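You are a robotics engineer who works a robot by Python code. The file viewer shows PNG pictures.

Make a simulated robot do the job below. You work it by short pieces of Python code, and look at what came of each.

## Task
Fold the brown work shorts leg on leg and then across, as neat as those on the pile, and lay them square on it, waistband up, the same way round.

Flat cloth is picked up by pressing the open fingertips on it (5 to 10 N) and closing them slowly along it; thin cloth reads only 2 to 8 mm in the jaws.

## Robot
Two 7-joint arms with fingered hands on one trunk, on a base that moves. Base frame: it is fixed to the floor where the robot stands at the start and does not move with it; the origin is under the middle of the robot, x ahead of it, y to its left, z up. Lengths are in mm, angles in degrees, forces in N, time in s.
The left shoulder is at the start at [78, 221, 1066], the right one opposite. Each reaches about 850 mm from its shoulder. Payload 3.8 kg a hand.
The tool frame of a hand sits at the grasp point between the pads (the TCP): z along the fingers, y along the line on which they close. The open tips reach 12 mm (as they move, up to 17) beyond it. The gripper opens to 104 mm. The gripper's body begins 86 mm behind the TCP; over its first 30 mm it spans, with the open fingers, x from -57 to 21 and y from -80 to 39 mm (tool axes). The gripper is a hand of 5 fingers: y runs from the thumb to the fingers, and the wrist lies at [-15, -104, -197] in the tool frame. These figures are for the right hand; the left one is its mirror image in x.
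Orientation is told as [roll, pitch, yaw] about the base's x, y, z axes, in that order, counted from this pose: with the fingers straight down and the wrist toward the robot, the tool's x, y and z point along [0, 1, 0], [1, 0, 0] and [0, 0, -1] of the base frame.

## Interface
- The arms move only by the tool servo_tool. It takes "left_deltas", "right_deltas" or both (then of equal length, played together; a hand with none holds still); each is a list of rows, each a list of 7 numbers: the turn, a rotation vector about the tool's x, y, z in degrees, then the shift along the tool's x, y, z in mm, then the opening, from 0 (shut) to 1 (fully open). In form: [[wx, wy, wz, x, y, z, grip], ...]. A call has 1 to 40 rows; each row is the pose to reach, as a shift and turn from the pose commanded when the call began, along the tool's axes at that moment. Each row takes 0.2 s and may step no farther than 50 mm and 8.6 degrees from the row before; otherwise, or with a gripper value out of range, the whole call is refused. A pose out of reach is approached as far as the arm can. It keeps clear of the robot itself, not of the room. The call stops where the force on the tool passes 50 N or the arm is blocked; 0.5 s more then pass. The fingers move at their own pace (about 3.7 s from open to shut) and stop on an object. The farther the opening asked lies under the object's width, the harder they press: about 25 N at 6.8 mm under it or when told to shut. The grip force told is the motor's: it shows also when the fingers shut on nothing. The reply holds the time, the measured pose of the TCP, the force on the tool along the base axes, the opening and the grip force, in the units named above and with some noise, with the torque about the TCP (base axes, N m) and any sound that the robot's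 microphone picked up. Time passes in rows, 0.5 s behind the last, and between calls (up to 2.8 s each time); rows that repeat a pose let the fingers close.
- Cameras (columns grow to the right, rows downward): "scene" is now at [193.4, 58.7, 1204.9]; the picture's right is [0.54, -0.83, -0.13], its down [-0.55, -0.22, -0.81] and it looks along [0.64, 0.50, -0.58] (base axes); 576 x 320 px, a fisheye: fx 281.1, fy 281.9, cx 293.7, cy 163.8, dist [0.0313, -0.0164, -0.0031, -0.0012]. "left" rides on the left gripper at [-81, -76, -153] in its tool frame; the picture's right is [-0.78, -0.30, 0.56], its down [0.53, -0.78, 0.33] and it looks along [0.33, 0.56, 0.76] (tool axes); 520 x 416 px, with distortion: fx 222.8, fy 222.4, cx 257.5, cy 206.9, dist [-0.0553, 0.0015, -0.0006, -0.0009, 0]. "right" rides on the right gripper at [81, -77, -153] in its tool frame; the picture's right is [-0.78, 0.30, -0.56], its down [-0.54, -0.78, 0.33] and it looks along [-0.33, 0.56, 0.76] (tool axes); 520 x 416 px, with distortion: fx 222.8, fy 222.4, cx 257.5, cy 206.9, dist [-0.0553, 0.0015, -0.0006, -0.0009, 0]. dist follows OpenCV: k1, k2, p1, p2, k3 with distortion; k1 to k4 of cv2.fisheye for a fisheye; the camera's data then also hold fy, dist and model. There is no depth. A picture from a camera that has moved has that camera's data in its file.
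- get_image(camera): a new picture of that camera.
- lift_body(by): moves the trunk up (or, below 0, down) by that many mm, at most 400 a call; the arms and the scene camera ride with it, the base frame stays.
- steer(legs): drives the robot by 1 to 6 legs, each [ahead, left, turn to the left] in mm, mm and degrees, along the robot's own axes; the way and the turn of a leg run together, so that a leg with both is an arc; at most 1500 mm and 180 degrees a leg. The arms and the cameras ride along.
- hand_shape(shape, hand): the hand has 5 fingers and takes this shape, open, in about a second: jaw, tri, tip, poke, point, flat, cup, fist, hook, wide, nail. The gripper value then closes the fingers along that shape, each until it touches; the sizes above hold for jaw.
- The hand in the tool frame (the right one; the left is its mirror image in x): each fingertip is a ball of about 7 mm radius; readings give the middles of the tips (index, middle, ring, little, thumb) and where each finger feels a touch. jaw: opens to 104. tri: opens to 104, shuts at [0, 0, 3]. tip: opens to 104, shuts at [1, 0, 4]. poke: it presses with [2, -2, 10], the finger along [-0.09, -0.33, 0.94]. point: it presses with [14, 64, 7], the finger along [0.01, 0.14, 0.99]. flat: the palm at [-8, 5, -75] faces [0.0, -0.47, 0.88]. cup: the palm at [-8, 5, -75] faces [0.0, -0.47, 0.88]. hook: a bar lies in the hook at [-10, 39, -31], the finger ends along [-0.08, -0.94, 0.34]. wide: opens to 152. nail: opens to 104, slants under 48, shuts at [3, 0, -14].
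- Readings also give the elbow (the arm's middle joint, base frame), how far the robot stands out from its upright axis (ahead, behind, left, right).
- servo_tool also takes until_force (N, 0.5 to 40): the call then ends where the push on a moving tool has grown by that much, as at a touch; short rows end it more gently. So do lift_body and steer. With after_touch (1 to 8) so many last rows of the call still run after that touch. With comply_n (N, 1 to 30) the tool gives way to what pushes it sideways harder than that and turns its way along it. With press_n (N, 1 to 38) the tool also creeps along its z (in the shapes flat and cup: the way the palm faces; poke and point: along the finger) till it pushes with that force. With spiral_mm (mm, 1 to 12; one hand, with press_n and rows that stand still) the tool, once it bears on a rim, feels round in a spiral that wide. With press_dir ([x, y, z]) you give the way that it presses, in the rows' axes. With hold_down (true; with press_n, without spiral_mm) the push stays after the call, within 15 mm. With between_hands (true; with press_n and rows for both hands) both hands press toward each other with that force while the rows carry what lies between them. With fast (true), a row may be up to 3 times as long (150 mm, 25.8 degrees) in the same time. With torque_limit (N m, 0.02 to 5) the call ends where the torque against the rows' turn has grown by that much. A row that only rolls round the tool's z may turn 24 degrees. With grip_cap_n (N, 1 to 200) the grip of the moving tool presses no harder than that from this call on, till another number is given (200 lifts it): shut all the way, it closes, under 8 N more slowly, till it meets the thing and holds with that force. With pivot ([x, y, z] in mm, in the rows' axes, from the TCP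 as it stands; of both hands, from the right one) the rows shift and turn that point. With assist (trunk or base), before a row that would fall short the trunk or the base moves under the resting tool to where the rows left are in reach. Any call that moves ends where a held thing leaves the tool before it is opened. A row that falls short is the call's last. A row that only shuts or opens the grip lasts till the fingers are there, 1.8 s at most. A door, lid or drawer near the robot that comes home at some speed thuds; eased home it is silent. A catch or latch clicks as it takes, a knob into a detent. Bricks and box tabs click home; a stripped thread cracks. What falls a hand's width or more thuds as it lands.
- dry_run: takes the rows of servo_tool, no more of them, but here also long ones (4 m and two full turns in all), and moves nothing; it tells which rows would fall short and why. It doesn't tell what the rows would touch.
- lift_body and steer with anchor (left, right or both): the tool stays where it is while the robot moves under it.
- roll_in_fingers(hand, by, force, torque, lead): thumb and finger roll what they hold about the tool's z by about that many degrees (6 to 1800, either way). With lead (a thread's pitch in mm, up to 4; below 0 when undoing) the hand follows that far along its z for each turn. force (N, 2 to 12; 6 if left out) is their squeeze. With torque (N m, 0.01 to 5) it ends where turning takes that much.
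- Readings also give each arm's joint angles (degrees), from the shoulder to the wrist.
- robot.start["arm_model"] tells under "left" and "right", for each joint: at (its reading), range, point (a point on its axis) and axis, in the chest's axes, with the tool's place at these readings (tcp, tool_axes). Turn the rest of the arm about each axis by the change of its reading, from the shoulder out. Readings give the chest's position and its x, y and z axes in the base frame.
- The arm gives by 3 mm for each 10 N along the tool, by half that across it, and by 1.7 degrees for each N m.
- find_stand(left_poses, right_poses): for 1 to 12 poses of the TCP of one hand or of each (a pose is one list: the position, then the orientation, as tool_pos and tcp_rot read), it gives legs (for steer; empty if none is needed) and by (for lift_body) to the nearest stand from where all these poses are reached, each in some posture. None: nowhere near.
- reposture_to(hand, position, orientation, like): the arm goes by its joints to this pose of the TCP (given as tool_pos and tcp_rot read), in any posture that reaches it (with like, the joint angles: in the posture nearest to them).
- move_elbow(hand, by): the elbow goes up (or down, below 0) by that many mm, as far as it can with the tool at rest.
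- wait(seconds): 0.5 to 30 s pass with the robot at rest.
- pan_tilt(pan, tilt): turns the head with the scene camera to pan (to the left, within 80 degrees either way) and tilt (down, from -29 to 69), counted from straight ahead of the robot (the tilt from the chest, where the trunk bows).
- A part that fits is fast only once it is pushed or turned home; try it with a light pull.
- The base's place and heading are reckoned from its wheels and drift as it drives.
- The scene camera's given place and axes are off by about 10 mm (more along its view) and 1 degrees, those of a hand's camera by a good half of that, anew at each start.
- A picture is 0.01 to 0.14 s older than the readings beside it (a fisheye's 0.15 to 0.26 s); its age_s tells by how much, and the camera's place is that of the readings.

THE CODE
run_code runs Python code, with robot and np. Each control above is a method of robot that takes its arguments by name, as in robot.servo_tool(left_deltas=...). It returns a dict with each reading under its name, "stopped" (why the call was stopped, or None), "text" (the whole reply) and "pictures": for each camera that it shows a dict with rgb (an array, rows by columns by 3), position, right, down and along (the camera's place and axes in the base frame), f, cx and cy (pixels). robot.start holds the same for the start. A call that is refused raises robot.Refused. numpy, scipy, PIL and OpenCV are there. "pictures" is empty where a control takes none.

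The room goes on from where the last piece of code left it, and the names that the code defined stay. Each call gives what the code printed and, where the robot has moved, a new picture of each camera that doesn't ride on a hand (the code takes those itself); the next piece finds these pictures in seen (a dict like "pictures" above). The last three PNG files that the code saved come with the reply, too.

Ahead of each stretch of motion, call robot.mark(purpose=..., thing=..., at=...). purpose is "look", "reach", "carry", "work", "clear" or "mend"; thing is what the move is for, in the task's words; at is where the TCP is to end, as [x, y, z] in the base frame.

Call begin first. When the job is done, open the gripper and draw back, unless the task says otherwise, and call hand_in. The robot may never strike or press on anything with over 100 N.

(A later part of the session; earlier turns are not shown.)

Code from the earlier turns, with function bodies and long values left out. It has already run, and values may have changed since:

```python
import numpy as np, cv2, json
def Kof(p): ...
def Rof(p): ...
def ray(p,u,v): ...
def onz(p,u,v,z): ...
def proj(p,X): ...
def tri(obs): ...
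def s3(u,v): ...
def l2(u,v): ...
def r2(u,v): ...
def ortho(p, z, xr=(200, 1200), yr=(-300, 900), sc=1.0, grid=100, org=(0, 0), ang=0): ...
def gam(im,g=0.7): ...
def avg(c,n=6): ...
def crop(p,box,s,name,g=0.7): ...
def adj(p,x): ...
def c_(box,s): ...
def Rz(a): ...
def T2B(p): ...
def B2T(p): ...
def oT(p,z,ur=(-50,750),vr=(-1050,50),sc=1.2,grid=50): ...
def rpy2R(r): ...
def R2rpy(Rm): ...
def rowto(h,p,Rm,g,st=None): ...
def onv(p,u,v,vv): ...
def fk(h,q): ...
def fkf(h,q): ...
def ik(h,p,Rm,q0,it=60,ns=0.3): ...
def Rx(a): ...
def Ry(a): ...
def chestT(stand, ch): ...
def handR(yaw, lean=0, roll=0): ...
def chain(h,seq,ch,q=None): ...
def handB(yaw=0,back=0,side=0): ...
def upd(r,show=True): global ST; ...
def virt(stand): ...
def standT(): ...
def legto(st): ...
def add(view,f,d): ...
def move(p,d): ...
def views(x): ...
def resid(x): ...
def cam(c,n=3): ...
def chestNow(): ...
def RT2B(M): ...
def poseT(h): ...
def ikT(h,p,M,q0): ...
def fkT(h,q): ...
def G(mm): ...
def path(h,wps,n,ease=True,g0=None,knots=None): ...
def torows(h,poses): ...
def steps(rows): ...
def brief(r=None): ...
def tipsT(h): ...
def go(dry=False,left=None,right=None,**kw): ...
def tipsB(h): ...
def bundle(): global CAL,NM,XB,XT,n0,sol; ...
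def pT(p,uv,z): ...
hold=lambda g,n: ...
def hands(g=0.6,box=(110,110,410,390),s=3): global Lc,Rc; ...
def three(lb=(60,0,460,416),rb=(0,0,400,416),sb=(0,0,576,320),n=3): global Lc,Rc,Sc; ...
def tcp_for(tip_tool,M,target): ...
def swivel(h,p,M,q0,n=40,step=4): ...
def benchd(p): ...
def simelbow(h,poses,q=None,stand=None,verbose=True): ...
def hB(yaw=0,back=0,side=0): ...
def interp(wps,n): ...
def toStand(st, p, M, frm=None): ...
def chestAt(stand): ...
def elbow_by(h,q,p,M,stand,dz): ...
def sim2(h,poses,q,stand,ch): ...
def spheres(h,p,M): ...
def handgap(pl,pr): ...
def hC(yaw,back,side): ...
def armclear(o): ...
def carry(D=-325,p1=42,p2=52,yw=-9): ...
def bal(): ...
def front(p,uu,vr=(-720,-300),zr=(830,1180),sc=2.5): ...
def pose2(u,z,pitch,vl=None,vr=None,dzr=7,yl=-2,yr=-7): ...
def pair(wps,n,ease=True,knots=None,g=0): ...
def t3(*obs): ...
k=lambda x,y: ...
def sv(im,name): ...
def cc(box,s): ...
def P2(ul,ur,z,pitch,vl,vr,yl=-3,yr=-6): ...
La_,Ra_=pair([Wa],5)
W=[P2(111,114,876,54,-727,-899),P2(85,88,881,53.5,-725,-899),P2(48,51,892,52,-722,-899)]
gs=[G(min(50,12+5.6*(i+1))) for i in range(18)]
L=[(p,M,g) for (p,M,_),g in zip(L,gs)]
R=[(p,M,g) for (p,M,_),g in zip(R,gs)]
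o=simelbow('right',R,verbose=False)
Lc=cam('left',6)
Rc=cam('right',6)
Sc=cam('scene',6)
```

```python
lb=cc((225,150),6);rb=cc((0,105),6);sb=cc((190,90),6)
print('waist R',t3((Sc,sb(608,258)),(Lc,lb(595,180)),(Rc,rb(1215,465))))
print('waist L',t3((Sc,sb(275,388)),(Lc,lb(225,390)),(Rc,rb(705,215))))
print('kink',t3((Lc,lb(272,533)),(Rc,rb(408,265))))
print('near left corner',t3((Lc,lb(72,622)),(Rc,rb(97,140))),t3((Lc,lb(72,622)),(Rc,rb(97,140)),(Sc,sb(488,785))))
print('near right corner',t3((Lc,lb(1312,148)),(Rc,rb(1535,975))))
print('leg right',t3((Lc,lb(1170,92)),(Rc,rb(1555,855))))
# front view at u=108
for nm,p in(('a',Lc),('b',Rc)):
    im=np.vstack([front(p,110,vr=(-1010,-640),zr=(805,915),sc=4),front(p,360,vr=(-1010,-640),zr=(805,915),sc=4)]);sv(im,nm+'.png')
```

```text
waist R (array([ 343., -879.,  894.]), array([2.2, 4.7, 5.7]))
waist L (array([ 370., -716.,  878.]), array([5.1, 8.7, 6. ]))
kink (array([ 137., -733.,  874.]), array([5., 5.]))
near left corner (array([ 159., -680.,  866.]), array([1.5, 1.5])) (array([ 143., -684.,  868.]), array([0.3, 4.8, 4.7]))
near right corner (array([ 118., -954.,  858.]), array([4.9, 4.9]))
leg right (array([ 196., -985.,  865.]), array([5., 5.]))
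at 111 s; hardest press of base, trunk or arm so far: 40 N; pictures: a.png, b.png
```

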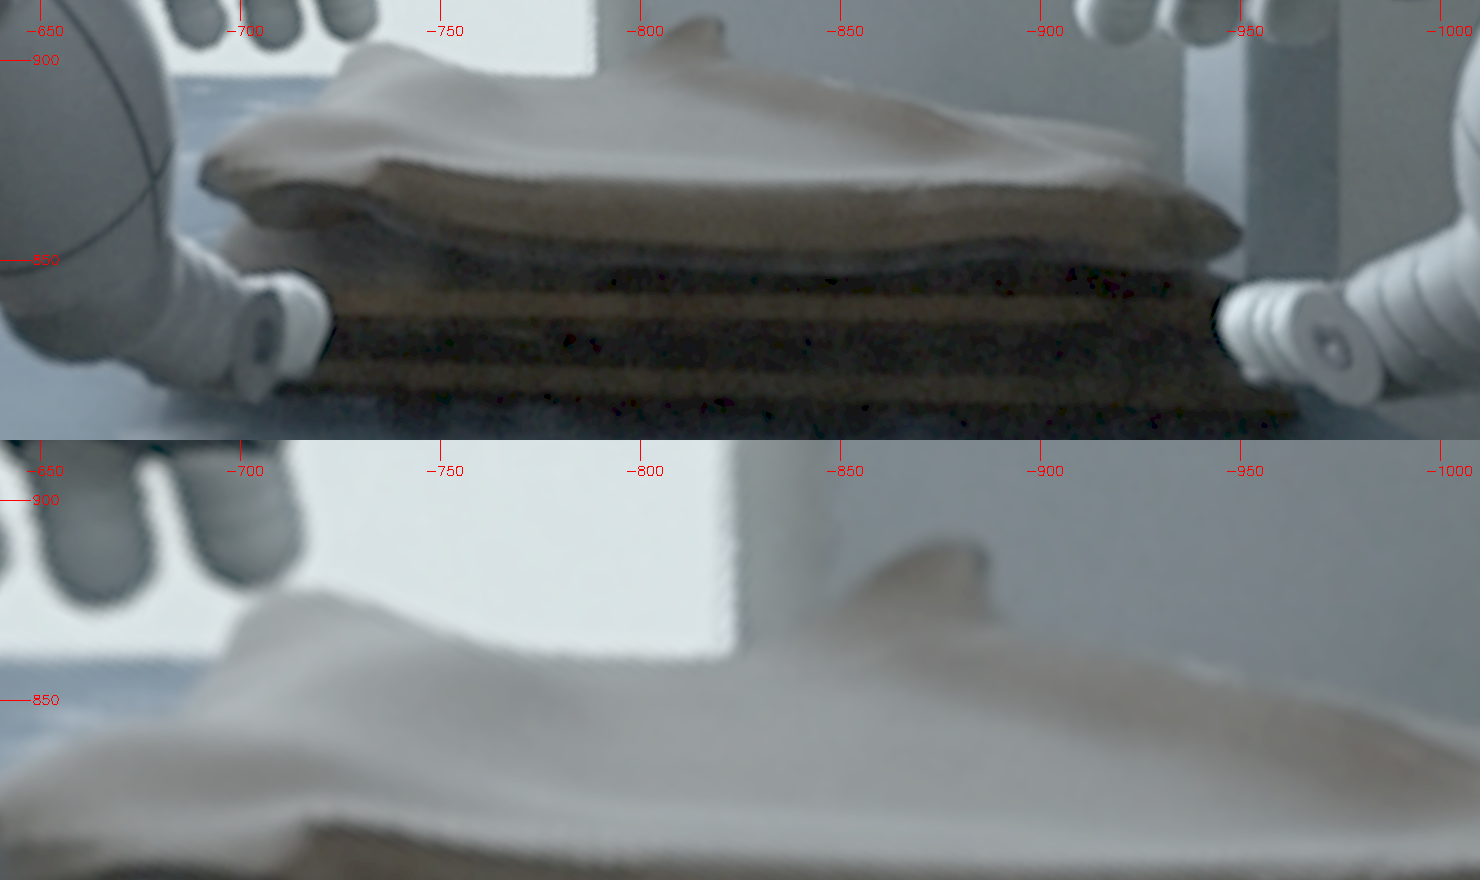

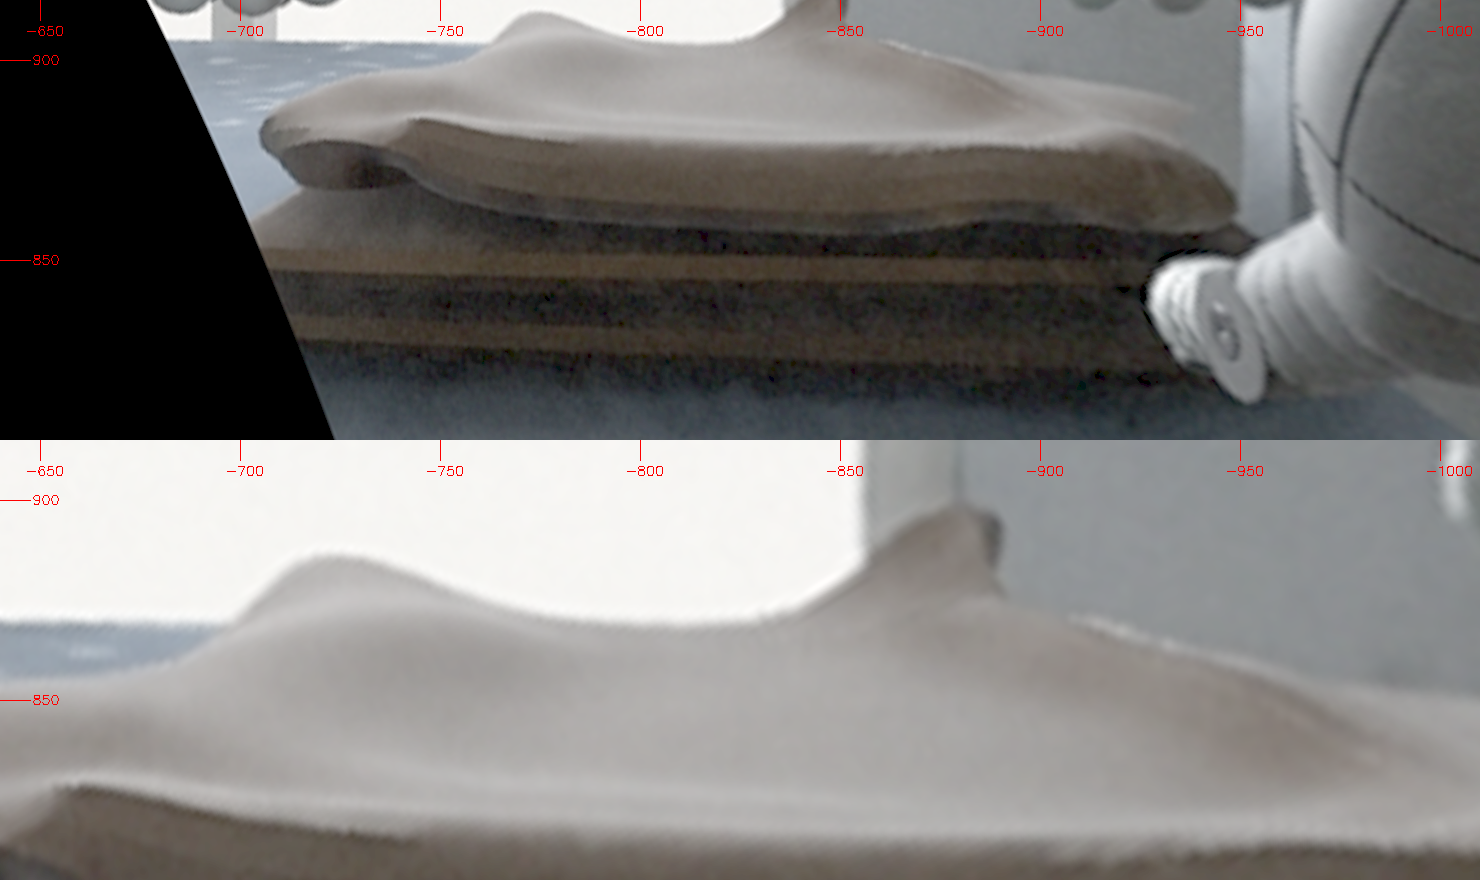

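```python
def flatpose(h,tip,yaw,pitch,side=0):
    M=hC(yaw,pitch,side);s=1 if h=='right' else -1
    return np.array(tip,float)-M@np.array([-12*s,105,-22.]),M
for yr,pt in((0,20),(0,12),(-8,16),(5,16)):
    up_l=flatpose('left',[200,-690,985],-15,30);up_r=flatpose('right',[200,-890,992],0,30)
    ov_l=flatpose('left',[372,-728,925],-28,pt);ov_r=flatpose('right',[372,-882,932],yr,pt)
    dn_l=flatpose('left',[372,-728,868],-28,pt);dn_r=flatpose('right',[372,-882,875],yr,pt)
    L,R=pair([(up_l,up_r),(ov_l,ov_r),(dn_l,dn_r)],30,g=1)
    print(yr,pt,up_l[0].round(),ov_l[0].round(),dn_l[0].round(),dn_r[0].round())
    o=simelbow('right',R);print([round(armclear(x)) for x in o]);print(handgap(L,R))
o=simelbow('left',L)
```

```text
0 20 [ 120. -681.  913.] [ 286. -696.  868.] [ 286. -696.  811.] [ 281. -870.  818.]
  right [-12  63 -25 104  63  26  -9] err 0.0 0.0 elb [-447. -897. 1112.] wr [-164. -904.  944.] bench 161 101
  right [ -9  38  -4 109  61 -20 -26] err 0.0 0.0 elb [-425. -824. 1027.] wr [-104. -895. 1013.] bench 184 112
  right [ 11  28 -11  99  45 -38 -16] err 0.0 0.0 elb [-330. -817. 1006.] wr [ -11. -889. 1044.] bench 188 126
  right [ 30  19 -19  76  41 -39 -18] err 0.0 0.0 elb [-231. -808. 1023.] wr [  89. -886. 1036.] bench 200 127
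  right [ 35  15 -21  63  42 -36 -23] err 0.0 0.0 elb [-202. -800. 1034.] wr [ 115. -885. 1009.] bench 209 121
  right [ 36  13 -22  54  48 -29 -30] err 0.0 0.0 elb [-194. -794. 1035.] wr [ 115. -885.  968.] bench 215 120
  min bench elbow/wrist 157 101 max err 0.0
[39, 40, 42, 43, 45, 47, 50, 54, 58, 60, 62, 63, 64, 65, 66, 66, 66, 65, 65, 64, 64, 63, 62, 61, 59, 58, 58, 58, 58, 58]
[6, 8, 11, 14, 16, 18, 20, 20, 18, 18, 19, 20, 20, 20, 20, 20, 20, 20, 20, 21, 22, 23, 24, 24, 24, 24, 24, 24, 24, 24]
0 12 [ 120. -681.  913.] [ 280. -693.  882.] [ 280. -693.  825.] [ 274. -870.  832.]
  right [-12  63 -25 104  63  26  -9] err 0.0 0.0 elb [-447. -897. 1112.] wr [-164. -904.  944.] bench 161 101
  right [-10  39  -4 109  63 -18 -26] err 0.0 0.0 elb [-428. -826. 1029.] wr [-107. -895. 1010.] bench 183 111
  right [ 11  29 -11 100  43 -41 -14] err 0.0 0.0 elb [-329. -820. 1008.] wr [ -10. -889. 1052.] bench 186 130
  right [ 32  19 -19  76  38 -47 -14] err 0.0 0.0 elb [-221. -813. 1031.] wr [  99. -886. 1061.] bench 196 138
  right [ 39  15 -22  64  37 -47 -16] err 0.0 0.0 elb [-189. -806. 1045.] wr [ 131. -885. 1044.] bench 206 130
  right [ 39  13 -23  56  39 -40 -21] err 0.0 0.0 elb [-184. -798. 1044.] wr [ 131. -885. 1003.] bench 213 120
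  min bench elbow/wrist 156 101 max err 0.0
[39, 40, 42, 43, 45, 47, 49, 53, 57, 61, 63, 65, 68, 70, 72, 73, 74, 75, 76, 76, 76, 76, 75, 72, 68, 65, 62, 60, 59, 58]
[6, 8, 11, 13, 16, 18, 20, 20, 18, 18, 18, 19, 19, 19, 19, 19, 19, 19, 19, 19, 19, 20, 20, 20, 20, 20, 20, 20, 20, 20]
-8 16 [ 120. -681.  913.] [ 283. -694.  875.] [ 283. -694.  818.] [ 280. -857.  825.]
  right [-12  63 -25 104  63  26  -9] err 0.0 0.0 elb [-447. -897. 1112.] wr [-164. -904.  944.] bench 161 101
  right [-10  39  -4 109  62 -19 -26] err 0.0 0.0 elb [-427. -827. 1029.] wr [-105. -896. 1012.] bench 182 111
  right [ 10  26 -10 101  39 -40 -12] err 0.0 0.0 elb [-328. -808. 1001.] wr [ -10. -878. 1048.] bench 197 138
  right [ 28  14 -16  79  26 -44  -7] err 0.0 0.0 elb [-225. -787. 1014.] wr [  95. -857. 1049.] bench 219 158
  right [ 33  10 -18  68  22 -42  -5] err 0.0 0.0 elb [-197. -777. 1025.] wr [ 124. -850. 1027.] bench 230 158
  right [ 33   9 -19  61  23 -35  -7] err 0.0 0.0 elb [-193. -772. 1025.] wr [ 124. -850.  986.] bench 235 155
  min bench elbow/wrist 156 101 max err 0.0
[39, 40, 41, 42, 44, 46, 49, 53, 58, 62, 67, 72, 76, 80, 84, 88, 91, 94, 96, 98, 99, 100, 100, 98, 96, 95, 94, 93, 93, 93]
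[6, 8, 11, 14, 17, 19, 21, 21, 18, 16, 15, 13, 11, 8, 6, 3, 1, 0, -2, -2, -2, -2, -2, -2, -2, -2, -2, -2, -2, -2]
5 16 [ 120. -681.  913.] [ 283. -694.  875.] [ 283. -694.  818.] [ 276. -878.  825.]
  right [-12  63 -25 104  63  26  -9] err 0.0 0.0 elb [-447. -896. 1112.] wr [-164. -904.  944.] bench 161 101
  right [-10  38  -3 110  62 -19 -26] err 0.0 0.0 elb [-427. -823. 1027.] wr [-105. -894. 1011.] bench 185 113
  right [ 12  30 -11  98  48 -39 -18] err 0.0 0.0 elb [-330. -825. 1011.] wr [ -10. -897. 1048.] bench 181 121
  right [ 33  21 -20  73  47 -43 -23] err 0.0 0.0 elb [-225. -822. 1035.] wr [  94. -903. 1049.] bench 188 116
  right [ 39  17 -23  60  50 -42 -29] err 0.0 0.0 elb [-192. -814. 1049.] wr [ 124. -907. 1027.] bench 199 104
  right [ 40  15 -23  51  54 -36 -37] err 0.0 0.0 elb [-183. -805. 1049.] wr [ 124. -907.  986.] bench 208 98
  min bench elbow/wrist 157 98 max err 0.0
[39, 40, 42, 44, 46, 48, 51, 54, 58, 59, 59, 59, 59, 59, 58, 57, 56, 55, 54, 52, 51, 49, 48, 45, 42, 39, 38, 37, 36, 36]
[6, 8, 10, 13, 15, 17, 19, 19, 18, 19, 22, 24, 26, 28, 29, 31, 32, 34, 35, 37, 38, 40, 42, 42, 42, 42, 42, 42, 42, 42]
  left [ 16   1 -78  85 -75 -85 102] err 0.0 0.0 elb [ -99. -317.  976.] wr [-154. -639.  933.] bench 688 366
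  left [ 17   8 -69 101 -56 -82  81] err 0.0 0.0 elb [ -75. -288.  978.] wr [ -95. -616. 1003.] bench 717 389
  left [ 24  10 -58 101 -33 -76  67] err 0.0 0.0 elb [ -33. -289.  994.] wr [   5. -612. 1041.] bench 716 396
  left [ 34  12 -52  86 -14 -62  58] err 0.0 0.0 elb [  13. -299. 1022.] wr [ 119. -610. 1042.] bench 706 398
  left [ 37  11 -52  77  -7 -55  54] err 0.0 0.0 elb [  22. -306. 1030.] wr [ 153. -608. 1020.] bench 700 398
  left [ 36   9 -53  70 -11 -49  57] err 0.0 0.0 elb [  14. -313. 1025.] wr [ 153. -608.  979.] bench 692 397
  min bench elbow/wrist 688 366 max err 0.0
at 111 s; hardest press of base, trunk or arm so far: 40 N; pictures: none, as the robot has not moved
```

```python
robot.mark(purpose="work",thing="pat the waistband of the folded shorts flat",at=[float(x) for x in T2B(np.array([283,-783,818.]))])
r=upd(robot.hand_shape(shape='flat',hand='left'),False)
r=upd(robot.hand_shape(shape='flat',hand='right'),False);brief(r)
print(tipsT('left').round(),tipsT('right').round())
```

```text
stopped: None t 112.5
left T [  47.1 -722.4  892.5] z [ 0.74 -0.32 -0.59] y [ 0.61 -0.03  0.79] F [ 1.1 -0.   0.4] gap 0.0 gf 0.1 q [ 16   0 -79  83 -77 -86 104] elb [-103. -322.  977.]
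right T [  50.7 -899.5  899. ] z [ 0.79 -0.01 -0.61] y [ 0.61 -0.06  0.79] F [-0.5  0.2 -1.5] gap 96.0 gf 0.0 q [-12  63 -26 103  61  29  -8] elb [-448. -896. 1112.]
   left_fingertips: [[-12.4, 96.4, -24.1], [11.1, 105.8, -19.6], [33.0, 98.4, -23.6], [54.7, 76.0, -35.6], [-41.4, 56.0, -46.7]]
   right_fingertips: [[10.5, 93.7, -22.0], [-10.6, 103.6, -17.2], [-31.7, 93.9, -19.6], [-53.8, 73.4, -32.4], [45.3, 53.8, -45.8]]
   hardest press of base, trunk or arm so far: 40 N
   stops so far: 2
[[  85. -730.  985.]
 [ 101. -709.  986.]
 [  99. -687.  978.]
 [  82. -662.  964.]
 [  36. -749.  971.]] [[  91. -895.  987.]
 [  99. -916.  991.]
 [  90. -937.  984.]
 [  67. -957.  975.]
 [  49. -857.  971.]]
at 113 s; hardest press of base, trunk or arm so far: 40 N; pictures: scene
```

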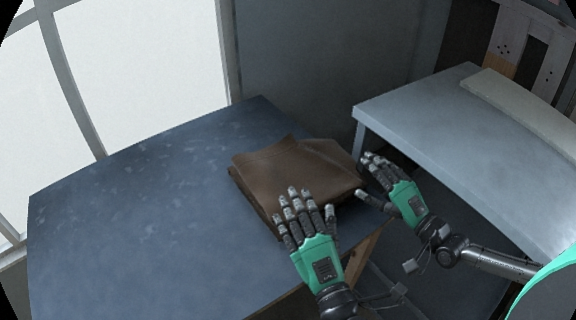

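```python
def flatpose(h,tip,yaw,pitch,side=0):
    M=hC(yaw,pitch,side);mid=np.array([-10.6,103.6,-17.2]) if h=='right' else np.array([11.1,105.8,-19.6])
    return np.array(tip,float)-M@mid,M
up_l=flatpose('left',[205,-705,995],-15,34);up_r=flatpose('right',[205,-895,1002],-2,34)
ov_l=flatpose('left',[366,-732,922],-28,20);ov_r=flatpose('right',[366,-866,929],0,20)
dn_l=flatpose('left',[368,-726,882],-28,20);dn_r=flatpose('right',[368,-878,889],0,20)
L,R=pair([(up_l,up_r),(ov_l,ov_r),(dn_l,dn_r)],20,g=1,knots=np.array([0.33,0.8,1.0]))
o=simelbow('right',R,verbose=False);print([round(armclear(x)) for x in o]);print(handgap(L,R))
def pts(h,p,M):
    s=1 if h=='right' else -1
    return {n:(p+M@(np.array(c,float)*[s,1,1])).round().astype(int).tolist() for n,c in dict(mid=[-10.6,103.6,-17.2],thumb=[45,54,-46],heel=[-8,-35,-95],cam=[81,-77,-153]).items()}
for i in (2,5,8,11,14,17,19): print(pts('left',*L[i][:2]),pts('right',*R[i][:2]))
go(True,left=L,right=R)
```

```text
[39, 41, 42, 44, 47, 52, 58, 64, 68, 72, 75, 77, 78, 78, 77, 74, 70, 66, 63, 61]
[5, 6, 8, 9, 9, 9, 6, 5, 5, 5, 5, 5, 5, 7, 9, 11, 14, 18, 23, 26]
{'mid': [131, -706, 992], 'thumb': [63, -747, 982], 'heel': [-17, -674, 944], 'cam': [-108, -740, 963]} {'mid': [131, -910, 1002], 'thumb': [78, -851, 987], 'heel': [-21, -899, 954], 'cam': [-87, -807, 966]}
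{'mid': [179, -703, 995], 'thumb': [110, -742, 989], 'heel': [26, -666, 970], 'cam': [-63, -733, 993]} {'mid': [179, -900, 1006], 'thumb': [125, -842, 998], 'heel': [22, -891, 981], 'cam': [-43, -800, 1001]}
{'mid': [244, -711, 984], 'thumb': [172, -746, 983], 'heel': [92, -665, 979], 'cam': [2, -729, 1007]} {'mid': [244, -888, 994], 'thumb': [189, -830, 993], 'heel': [86, -881, 989], 'cam': [22, -790, 1018]}
{'mid': [326, -722, 953], 'thumb': [252, -751, 958], 'heel': [179, -662, 965], 'cam': [87, -719, 999]} {'mid': [326, -873, 963], 'thumb': [269, -817, 968], 'heel': [167, -868, 975], 'cam': [106, -778, 1009]}
{'mid': [365, -732, 919], 'thumb': [289, -754, 929], 'heel': [225, -661, 944], 'cam': [131, -711, 985]} {'mid': [366, -866, 929], 'thumb': [310, -810, 939], 'heel': [209, -863, 954], 'cam': [150, -774, 995]}
{'mid': [366, -728, 893], 'thumb': [290, -751, 903], 'heel': [227, -657, 919], 'cam': [133, -708, 959]} {'mid': [368, -872, 903], 'thumb': [311, -817, 913], 'heel': [211, -870, 929], 'cam': [152, -781, 969]}
{'mid': [367, -726, 879], 'thumb': [291, -748, 889], 'heel': [227, -655, 905], 'cam': [133, -705, 945]} {'mid': [368, -878, 889], 'thumb': [312, -822, 899], 'heel': [211, -875, 915], 'cam': [152, -786, 955]}
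{'left_deltas': (np.float64(28.0), np.float64(3.8)), 'right_deltas': (np.float64(27.4), np.float64(3.3))}
every row is in reach
left fingertips at the last pose, as now bent (base frame): [[874.0, 77.0, 881.0], [887.0, 99.0, 880.0], [880.0, 121.0, 882.0], [857.0, 145.0, 886.0], [826.0, 52.0, 889.0]]
right fingertips at the last pose, as now bent (base frame): [[928.0, -27.0, 890.0], [947.0, -43.0, 888.0], [945.0, -66.0, 887.0], [932.0, -96.0, 892.0], [873.0, -13.0, 898.0]]
at 113 s; hardest press of base, trunk or arm so far: 40 N; pictures: scene
```

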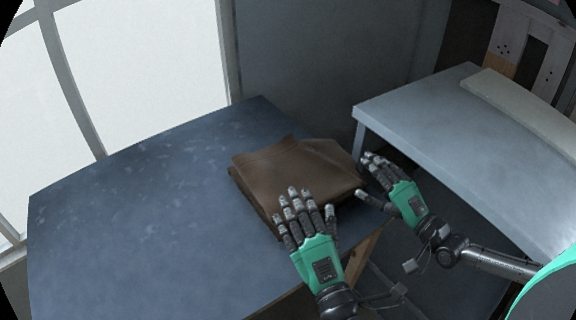

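```python
r=go(left=L,right=R)
if r['stopped'] is None:
    r=upd(robot.servo_tool(left_deltas=hold(1,6),right_deltas=hold(1,6),press_n=9,press_dir=[0,-0.342,0.94]),False);brief(r)
print(tipsT('left').round(),tipsT('right').round())
three(lb=(60,40,460,360),rb=(60,40,460,360))
crop(Sc,(190,90,410,280),6,'c.png',0.55)
```

```text
stopped: None t 117.0
left T [ 281.2 -690.5  826. ] z [ 0.3  -0.16 -0.94] y [ 0.84 -0.44  0.34] F [0.3 0.3 0.1] gap 0.0 gf 0.0 q [ 33  10 -51  74 -17 -49  59] elb [   4. -305. 1016.]
right T [ 277.  -867.3  836.7] z [ 0.34  0.   -0.94] y [ 0.94 -0.    0.34] F [-0.4  0.4 -0.7] gap 96.0 gf 0.1 q [ 34  14 -20  61  44 -34 -26] elb [-203. -791. 1028.]
   left_fingertips: [[-12.4, 96.4, -24.1], [11.1, 105.8, -19.6], [33.0, 98.4, -23.6], [54.7, 76.0, -35.6], [-41.4, 56.0, -46.7]]
   right_fingertips: [[11.9, 96.1, -25.4], [-11.3, 106.2, -18.6], [-33.0, 98.2, -24.6], [-55.7, 76.7, -35.6], [39.7, 55.3, -47.2]]
   left joints allow a turn about the tool's z of: [50.0, -60.0]
   right joints allow a turn about the tool's z of: [110.0, -40.0]
   hardest press of base, trunk or arm so far: 40 N
   stops so far: 2
stopped: None t 118.8
left T [ 280.6 -690.9  806.7] z [ 0.3  -0.16 -0.94] y [ 0.83 -0.43  0.34] F [0.8 0.3 3.8] gap 0.0 gf 0.0 q [ 32   9 -51  70 -20 -45  61] elb [  -2. -309. 1013.]
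right T [ 275.9 -866.9  813.7] z [ 0.34  0.   -0.94] y [ 0.94 -0.    0.34] F [-0.1 -0.2  0.4] gap 96.0 gf 0.1 q [ 34  13 -20  56  47 -30 -31] elb [-199. -789. 1029.]
   left_mean force: [0.46, 0.35, 1.23]
   left_fingertips: [[-11.7, 95.0, -22.7], [11.1, 105.8, -19.6], [33.0, 98.4, -23.6], [54.7, 76.0, -35.6], [-39.9, 57.0, -48.5]]
   right_mean force: [-0.26, -0.1, -0.39]
   right_fingertips: [[11.9, 96.1, -25.4], [-11.3, 106.2, -18.6], [-33.0, 98.2, -24.6], [-55.7, 76.7, -35.6], [39.7, 55.3, -47.2]]
   left joints allow a turn about the tool's z of: [50.0, -60.0]
   right joints allow a turn about the tool's z of: [60.0, -40.0]
   hardest press of base, trunk or arm so far: 40 N
   stops so far: 2
[[ 347. -739.  861.]
 [ 368. -724.  861.]
 [ 371. -701.  863.]
 [ 358. -670.  866.]
 [ 295. -743.  872.]] [[ 357. -855.  870.]
 [ 369. -878.  867.]
 [ 360. -900.  870.]
 [ 336. -923.  873.]
 [ 312. -827.  877.]]
at 119 s; hardest press of base, trunk or arm so far: 40 N; pictures: scene, a.png, b.png, c.png
```

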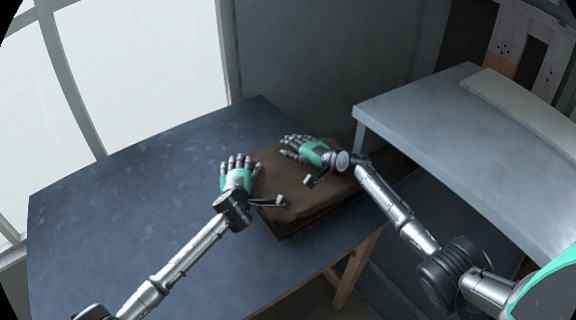

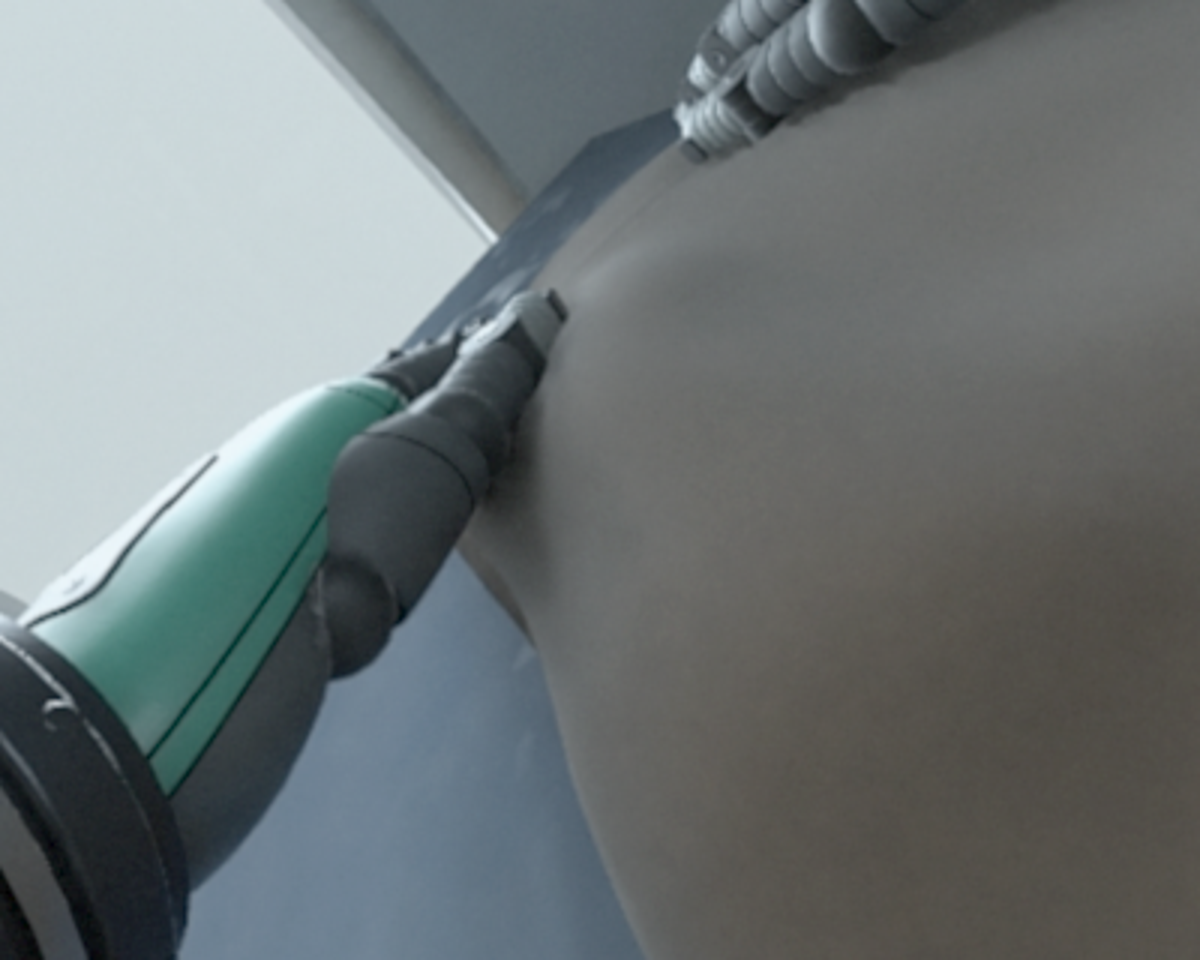

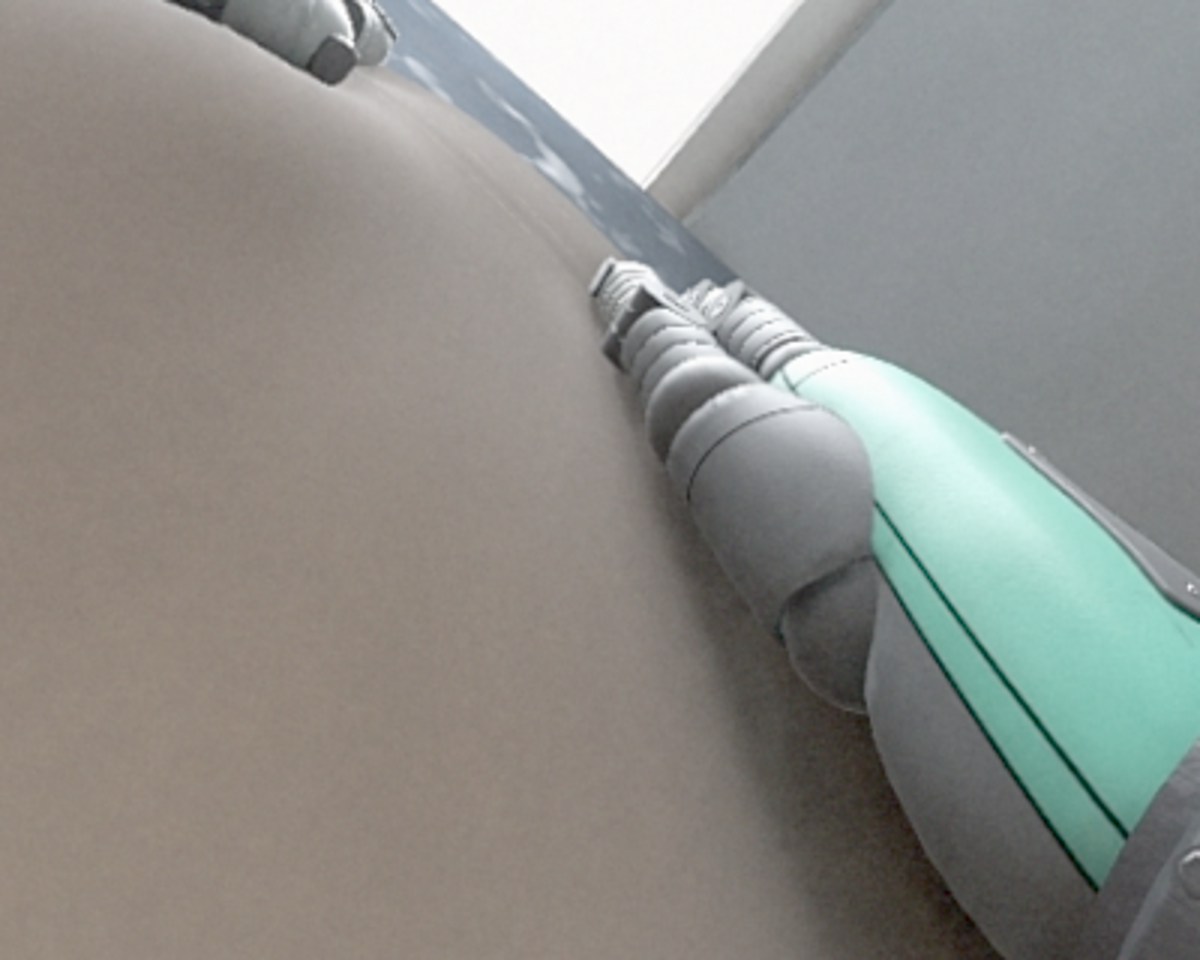

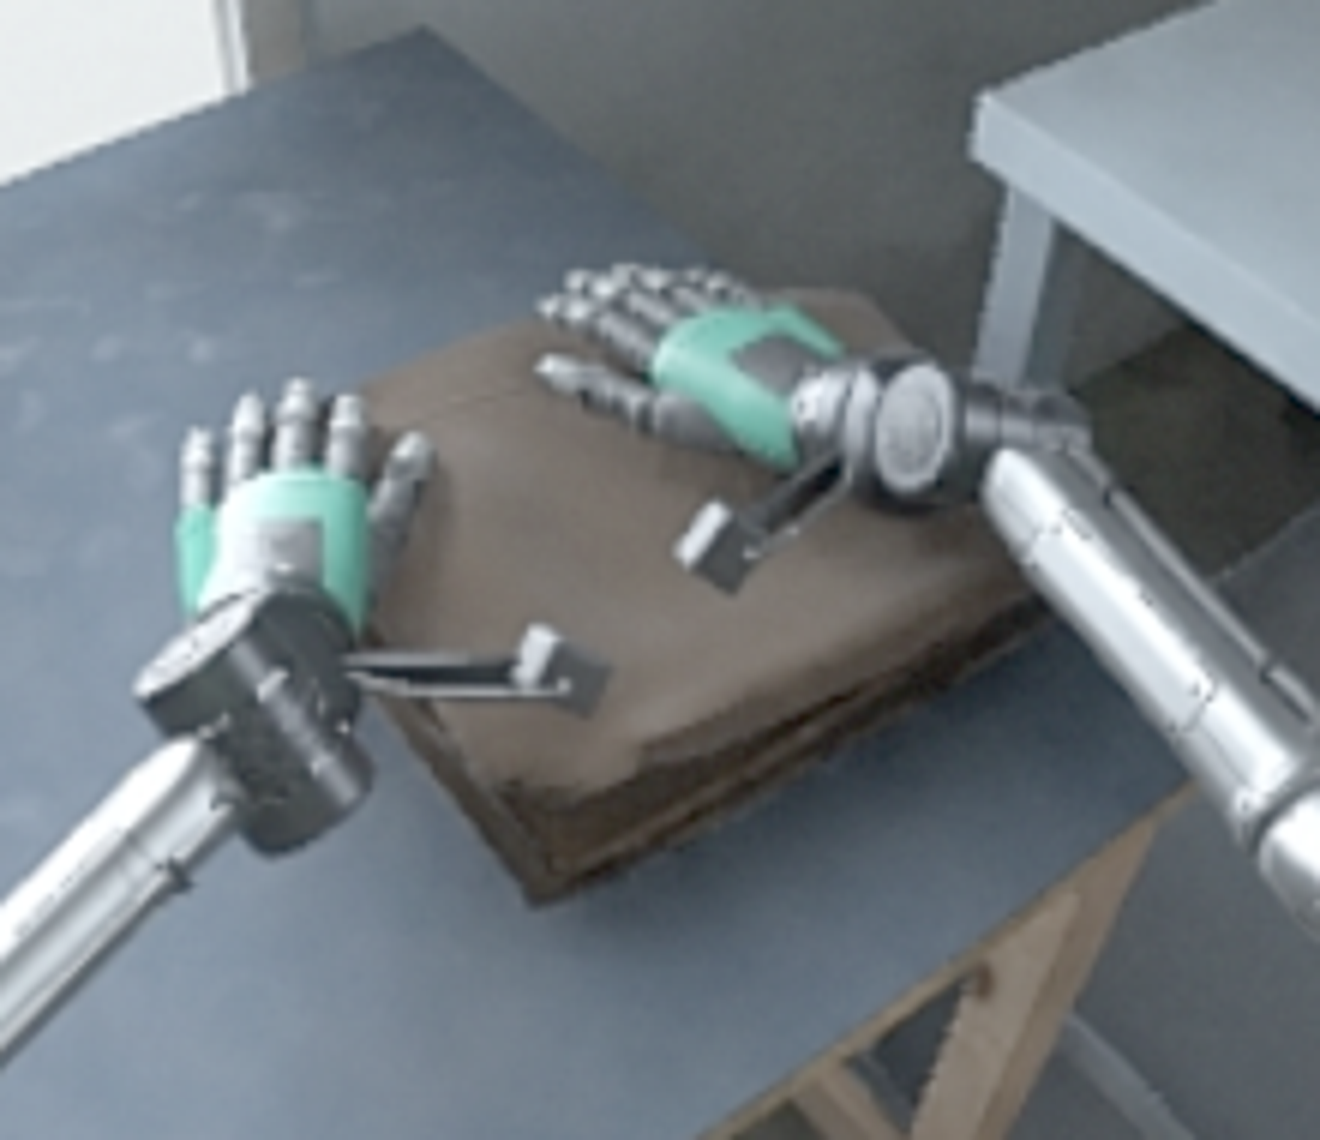

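```python
r=upd(robot.servo_tool(left_deltas=hold(1,6),right_deltas=hold(1,6),press_n=9,press_dir=[0,-0.342,0.94]),False);brief(r)
print(tipsT('left').round(),tipsT('right').round())
pl,Ml=poseT('left');pr,Mr=poseT('right')
Wu=((pl+[0,0,35],Ml),(pr+[0,0,35],Mr))
Wv=((np.array([190,-560,925.]),hC(-42,24,0)),(np.array([150,-862,930.]),hC(0,24,0)))
L,R=pair([Wu,Wv],14,g=1,knots=np.array([0.3,1.0]))
o=simelbow('right',R);print([round(armclear(x)) for x in o]);print(handgap(L,R))
o=simelbow('left',L)
go(True,left=L,right=R)
```

```text
stopped: None t 120.5
left T [ 280.3 -691.9  802.9] z [ 0.31 -0.17 -0.94] y [ 0.83 -0.43  0.35] F [ 1.4 -0.2  8. ] gap 0.0 gf 0.1 q [ 32   8 -51  69 -21 -44  62] elb [  -4. -311. 1013.]
right T [ 277.5 -866.9  808.3] z [ 0.36  0.   -0.93] y [ 0.93 -0.    0.36] F [-0.9  0.   6.9] gap 0.0 gf 0.1 q [ 35  12 -21  53  51 -28 -35] elb [-196. -788. 1030.]
   left_mean force: [1.08, 0.35, 5.66]
   left_fingertips: [[-12.1, 96.1, -25.4], [11.1, 105.8, -19.6], [33.0, 98.4, -23.6], [54.7, 76.0, -35.6], [-39.8, 57.6, -47.5]]
   right_mean force: [-0.23, -0.27, 4.5]
   right_fingertips: [[11.9, 97.2, -26.1], [-10.5, 107.7, -19.7], [-33.0, 98.2, -24.6], [-55.7, 76.7, -35.6], [40.4, 57.7, -47.7]]
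   left joints allow a turn about the tool's z of: [50.0, -60.0]
   right joints allow a turn about the tool's z of: [60.0, -30.0]
   hardest press of base, trunk or arm so far: 40 N
   stops so far: 2
[[ 347. -740.  860.]
 [ 367. -724.  858.]
 [ 370. -701.  859.]
 [ 358. -670.  862.]
 [ 295. -744.  868.]] [[ 359. -855.  868.]
 [ 371. -878.  866.]
 [ 360. -900.  867.]
 [ 336. -923.  869.]
 [ 314. -827.  874.]]
  right [ 34  13 -21  54  50 -28 -34] err 0.0 0.0 elb [-198. -788. 1030.] wr [ 109. -882.  959.] bench 220 123
  right [ 34  13 -20  58  47 -30 -30] err 0.0 0.0 elb [-202. -790. 1029.] wr [ 109. -882.  973.] bench 218 123
  right [ 33  14 -19  62  44 -33 -27] err 0.0 0.0 elb [-206. -792. 1028.] wr [ 108. -882.  991.] bench 216 123
  right [ 30  16 -18  70  41 -36 -23] err 0.0 0.0 elb [-224. -796. 1021.] wr [  94. -882. 1011.] bench 211 125
  right [ 24  19 -16  82  40 -40 -18] err 0.0 0.0 elb [-257. -801. 1010.] wr [  62. -880. 1031.] bench 205 130
  right [ 17  23 -12  94  40 -43 -15] err 0.0 0.0 elb [-295. -806. 1003.] wr [  23. -879. 1049.] bench 199 138
  right [ 10  27  -9 103  40 -45 -13] err 0.0 0.0 elb [-329. -809. 1002.] wr [ -12. -877. 1063.] bench 196 145
  right [  8  28  -8 106  41 -46 -13] err 0.0 0.0 elb [-341. -810. 1002.] wr [ -26. -877. 1068.] bench 195 148
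  min bench elbow/wrist 195 123 max err 0.0
[61, 61, 61, 61, 61, 61, 63, 65, 68, 72, 76, 80, 83, 86]
[25, 25, 25, 25, 26, 35, 49, 67, 89, 113, 137, 159, 178, 194]
  left [ 32   8 -51  70 -20 -45  62] err 0.0 0.0 elb [  -4. -309. 1013.] wr [ 140. -600.  956.] bench 696 405
  left [ 32   9 -50  73 -19 -47  60] err 0.0 0.0 elb [-1.000e+00 -3.060e+02  1.014e+03] wr [ 140. -600.  969.] bench 700 405
  left [ 32  10 -50  76 -16 -49  58] err 0.0 0.0 elb [   2. -301. 1016.] wr [ 140. -598.  988.] bench 704 407
  left [ 31  16 -50  85 -12 -49  53] err 0.0 0.0 elb [   5. -273. 1015.] wr [ 136. -576. 1007.] bench 732 430
  left [ 27  24 -49  98  -7 -51  50] err 0.0 0.0 elb [   3. -227. 1016.] wr [ 119. -535. 1027.] bench 778 471
  left [ 22  33 -48 111  -4 -51  49] err 0.0 0.0 elb [  -4. -175. 1025.] wr [  97. -488. 1044.] bench 831 520
  left [ 17  42 -46 121  -2 -50  50] err 0.0 0.0 elb [ -12. -130. 1041.] wr [  77. -447. 1058.] bench 876 562
  left [ 15  46 -45 124  -2 -50  51] err 0.0 0.0 elb [ -16. -114. 1050.] wr [  70. -431. 1063.] bench 893 578
  min bench elbow/wrist 696 405 max err 0.0
{'left_deltas': (np.float64(25.9), np.float64(1.9)), 'right_deltas': (np.float64(21.4), np.float64(0.4))}
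every row is in reach
left fingertips at the last pose, as now bent (base frame): [[731.0, 143.0, 983.0], [749.0, 161.0, 981.0], [748.0, 185.0, 983.0], [732.0, 214.0, 985.0], [679.0, 132.0, 987.0]]
right fingertips at the last pose, as now bent (base frame): [[809.0, -69.0, 987.0], [829.0, -86.0, 985.0], [828.0, -110.0, 986.0], [814.0, -140.0, 988.0], [756.0, -61.0, 992.0]]
at 121 s; hardest press of base, trunk or arm so far: 40 N; pictures: scene
```

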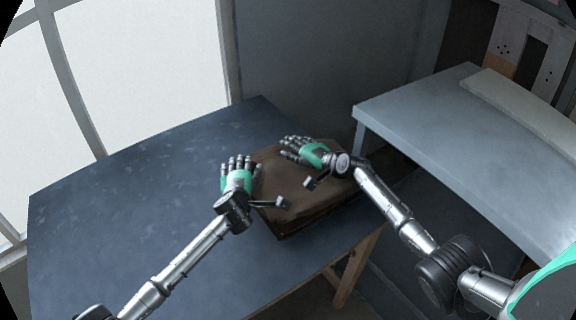

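```python
Wu=((pl+[0,0,40],Ml),(pr+[0,0,40],Mr))
Wv=(flatpose('left',[275,-550,925],-58,26),flatpose('right',[115,-895,1075],0,22))
L,R=pair([Wu,Wv],16,g=1,knots=np.array([0.27,1.0]))
o=simelbow('right',R);print([round(armclear(x)) for x in o]);print(handgap(L,R))
o=simelbow('left',L)
for i in (2,4,6,8,11,15): print(pts('left',*L[i][:2]),pts('right',*R[i][:2]))
go(True,left=L,right=R)
```

```text
right [ 34  13 -21  54  50 -28 -34] err 0.0 0.0 elb [-198. -788. 1030.] wr [ 109. -882.  959.] bench 220 123
  right [ 34  14 -20  60  45 -32 -28] err 0.0 0.0 elb [-204. -791. 1028.] wr [ 109. -882.  982.] bench 217 123
  right [ 30  16 -18  71  41 -38 -21] err 0.0 0.0 elb [-223. -798. 1022.] wr [  95. -883. 1022.] bench 209 125
  right [ 19  24 -12  94  40 -48 -14] err 0.0 0.0 elb [-287. -815. 1010.] wr [  27. -888. 1073.] bench 191 142
  right [  3  34   0 117  46 -55  -9] err 0.0 0.0 elb [-373. -832. 1019.] wr [ -68. -894. 1125.] bench 175 173
  right [-12  39  17 130  56 -58 -10] err 0.0 0.0 elb [-441. -829. 1037.] wr [-145. -899. 1164.] bench 181 201
  right [-12  39  17 130  56 -58 -10] err 0.0 0.0 elb [-441. -829. 1037.] wr [-145. -899. 1164.] bench 181 201
  min bench elbow/wrist 174 123 max err 0.0
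[61, 61, 61, 61, 61, 61, 63, 67, 72, 80, 89, 90, 87, 86, 88, 93]
[25, 24, 24, 24, 25, 39, 60, 89, 125, 166, 211, 257, 303, 346, 383, 408]
  left [ 32   9 -51  70 -20 -45  62] err 0.0 0.0 elb [  -3. -309. 1013.] wr [ 140. -600.  957.] bench 697 405
  left [ 32  10 -50  76 -17 -49  58] err 0.0 0.0 elb [ 1.000e+00 -3.030e+02  1.015e+03] wr [ 140. -600.  985.] bench 703 405
  left [ 32  16 -50  82 -10 -45  53] err 0.0 0.0 elb [   8. -274. 1017.] wr [ 146. -572.  994.] bench 731 433
  left [ 28  31 -51  95   1 -36  46] err 0.0 0.0 elb [  13. -194. 1030.] wr [ 147. -493.  996.] bench 812 512
  left [ 22  50 -52 106   8 -23  44] err 0.0 0.0 elb [   6. -106. 1073.] wr [ 142. -396.  995.] bench 903 609
  left [ 16  64 -50 111  10 -11  45] err 0.0 0.0 elb [  -8.  -54. 1118.] wr [ 137. -322.  992.] bench 959 683
  left [ 16  64 -50 111  10 -11  45] err 0.0 0.0 elb [  -8.  -54. 1118.] wr [ 137. -322.  992.] bench 959 683
  min bench elbow/wrist 697 405 max err 0.0
{'mid': [366, -724, 880], 'thumb': [290, -747, 890], 'heel': [226, -653, 904], 'cam': [132, -704, 945]} {'mid': [368, -878, 880], 'thumb': [311, -822, 889], 'heel': [210, -875, 903], 'cam': [150, -786, 942]}
{'mid': [366, -724, 895], 'thumb': [290, -747, 905], 'heel': [226, -653, 919], 'cam': [132, -704, 960]} {'mid': [368, -878, 901], 'thumb': [311, -822, 910], 'heel': [210, -875, 924], 'cam': [150, -786, 963]}
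{'mid': [358, -722, 903], 'thumb': [280, -736, 913], 'heel': [226, -636, 925], 'cam': [127, -676, 964]} {'mid': [355, -879, 930], 'thumb': [298, -823, 939], 'heel': [197, -876, 952], 'cam': [137, -787, 991]}
{'mid': [342, -697, 911], 'thumb': [263, -703, 919], 'heel': [221, -597, 929], 'cam': [117, -624, 967]} {'mid': [315, -881, 964], 'thumb': [258, -826, 973], 'heel': [158, -879, 986], 'cam': [97, -790, 1025]}
{'mid': [311, -632, 918], 'thumb': [231, -624, 924], 'heel': [206, -513, 931], 'cam': [98, -522, 967]} {'mid': [224, -888, 1019], 'thumb': [167, -832, 1027], 'heel': [66, -885, 1040], 'cam': [6, -796, 1078]}
{'mid': [274, -549, 922], 'thumb': [197, -530, 926], 'heel': [188, -416, 931], 'cam': [79, -410, 965]} {'mid': [115, -895, 1075], 'thumb': [58, -839, 1083], 'heel': [-43, -892, 1095], 'cam': [-103, -803, 1133]}
{'left_deltas': (np.float64(28.0), np.float64(3.4)), 'right_deltas': (np.float64(37.0), np.float64(0.1))}
every row is in reach
left fingertips at the last pose, as now bent (base frame): [[714.0, 210.0, 923.0], [736.0, 223.0, 921.0], [741.0, 246.0, 922.0], [733.0, 279.0, 924.0], [660.0, 214.0, 926.0]]
right fingertips at the last pose, as now bent (base frame): [[707.0, -136.0, 1077.0], [726.0, -153.0, 1076.0], [726.0, -177.0, 1076.0], [711.0, -207.0, 1080.0], [654.0, -128.0, 1084.0]]
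at 121 s; hardest press of base, trunk or arm so far: 40 N; pictures: scene
```

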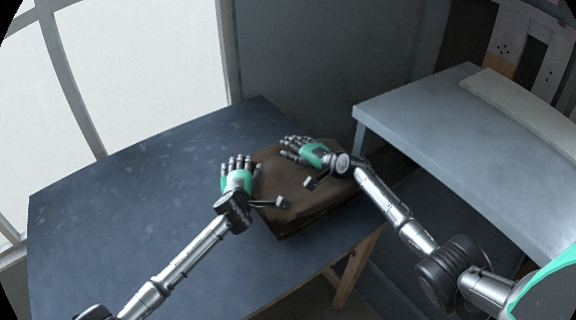

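```python
Wv=(flatpose('left',[275,-550,925],-58,26),flatpose('right',[130,-895,1072],0,22))
L,R=pair([Wu,Wv],16,g=1,knots=np.array([0.27,1.0]))
robot.mark(purpose="clear",thing="folded shorts on the pile",at=[float(x) for x in T2B(Wv[1][0])])
r=go(left=L,right=R)
three(lb=(0,0,520,416),rb=(0,0,520,416),n=5)
crop(Sc,(190,90,410,280),6,'c.png',0.55)
```

```text
stopped: None t 125.1
left T [ 221.6 -480.9  859.5] z [ 0.23 -0.36 -0.91] y [ 0.48 -0.77  0.42] F [0.4 0.1 0. ] gap 96.0 gf 0.0 q [ 16  64 -50 111  11 -12  44] elb [  -4.  -54. 1121.]
right T [  44.7 -883.7 1015.9] z [ 0.35 -0.01 -0.94] y [0.94 0.01 0.35] F [-0.4  0.1 -1. ] gap 0.0 gf 0.1 q [ -7  39  13 128  53 -60  -9] elb [-418. -836. 1033.]
   left_fingertips: [[-11.5, 95.7, -25.1], [11.1, 105.8, -19.6], [33.0, 98.4, -23.6], [54.7, 76.0, -35.6], [-39.8, 57.6, -47.5]]
   right_fingertips: [[11.5, 95.9, -25.5], [-10.5, 106.2, -19.9], [-33.0, 98.2, -24.6], [-55.7, 76.7, -35.6], [40.9, 56.7, -47.1]]
   left joints allow a turn about the tool's z of: [10.0, -150.0]
   right joints allow a turn about the tool's z of: [120.0, -190.0]
   hardest press of base, trunk or arm so far: 40 N
   stops so far: 2
at 125 s; hardest press of base, trunk or arm so far: 40 N; pictures: scene, a.png, b.png, c.png
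```

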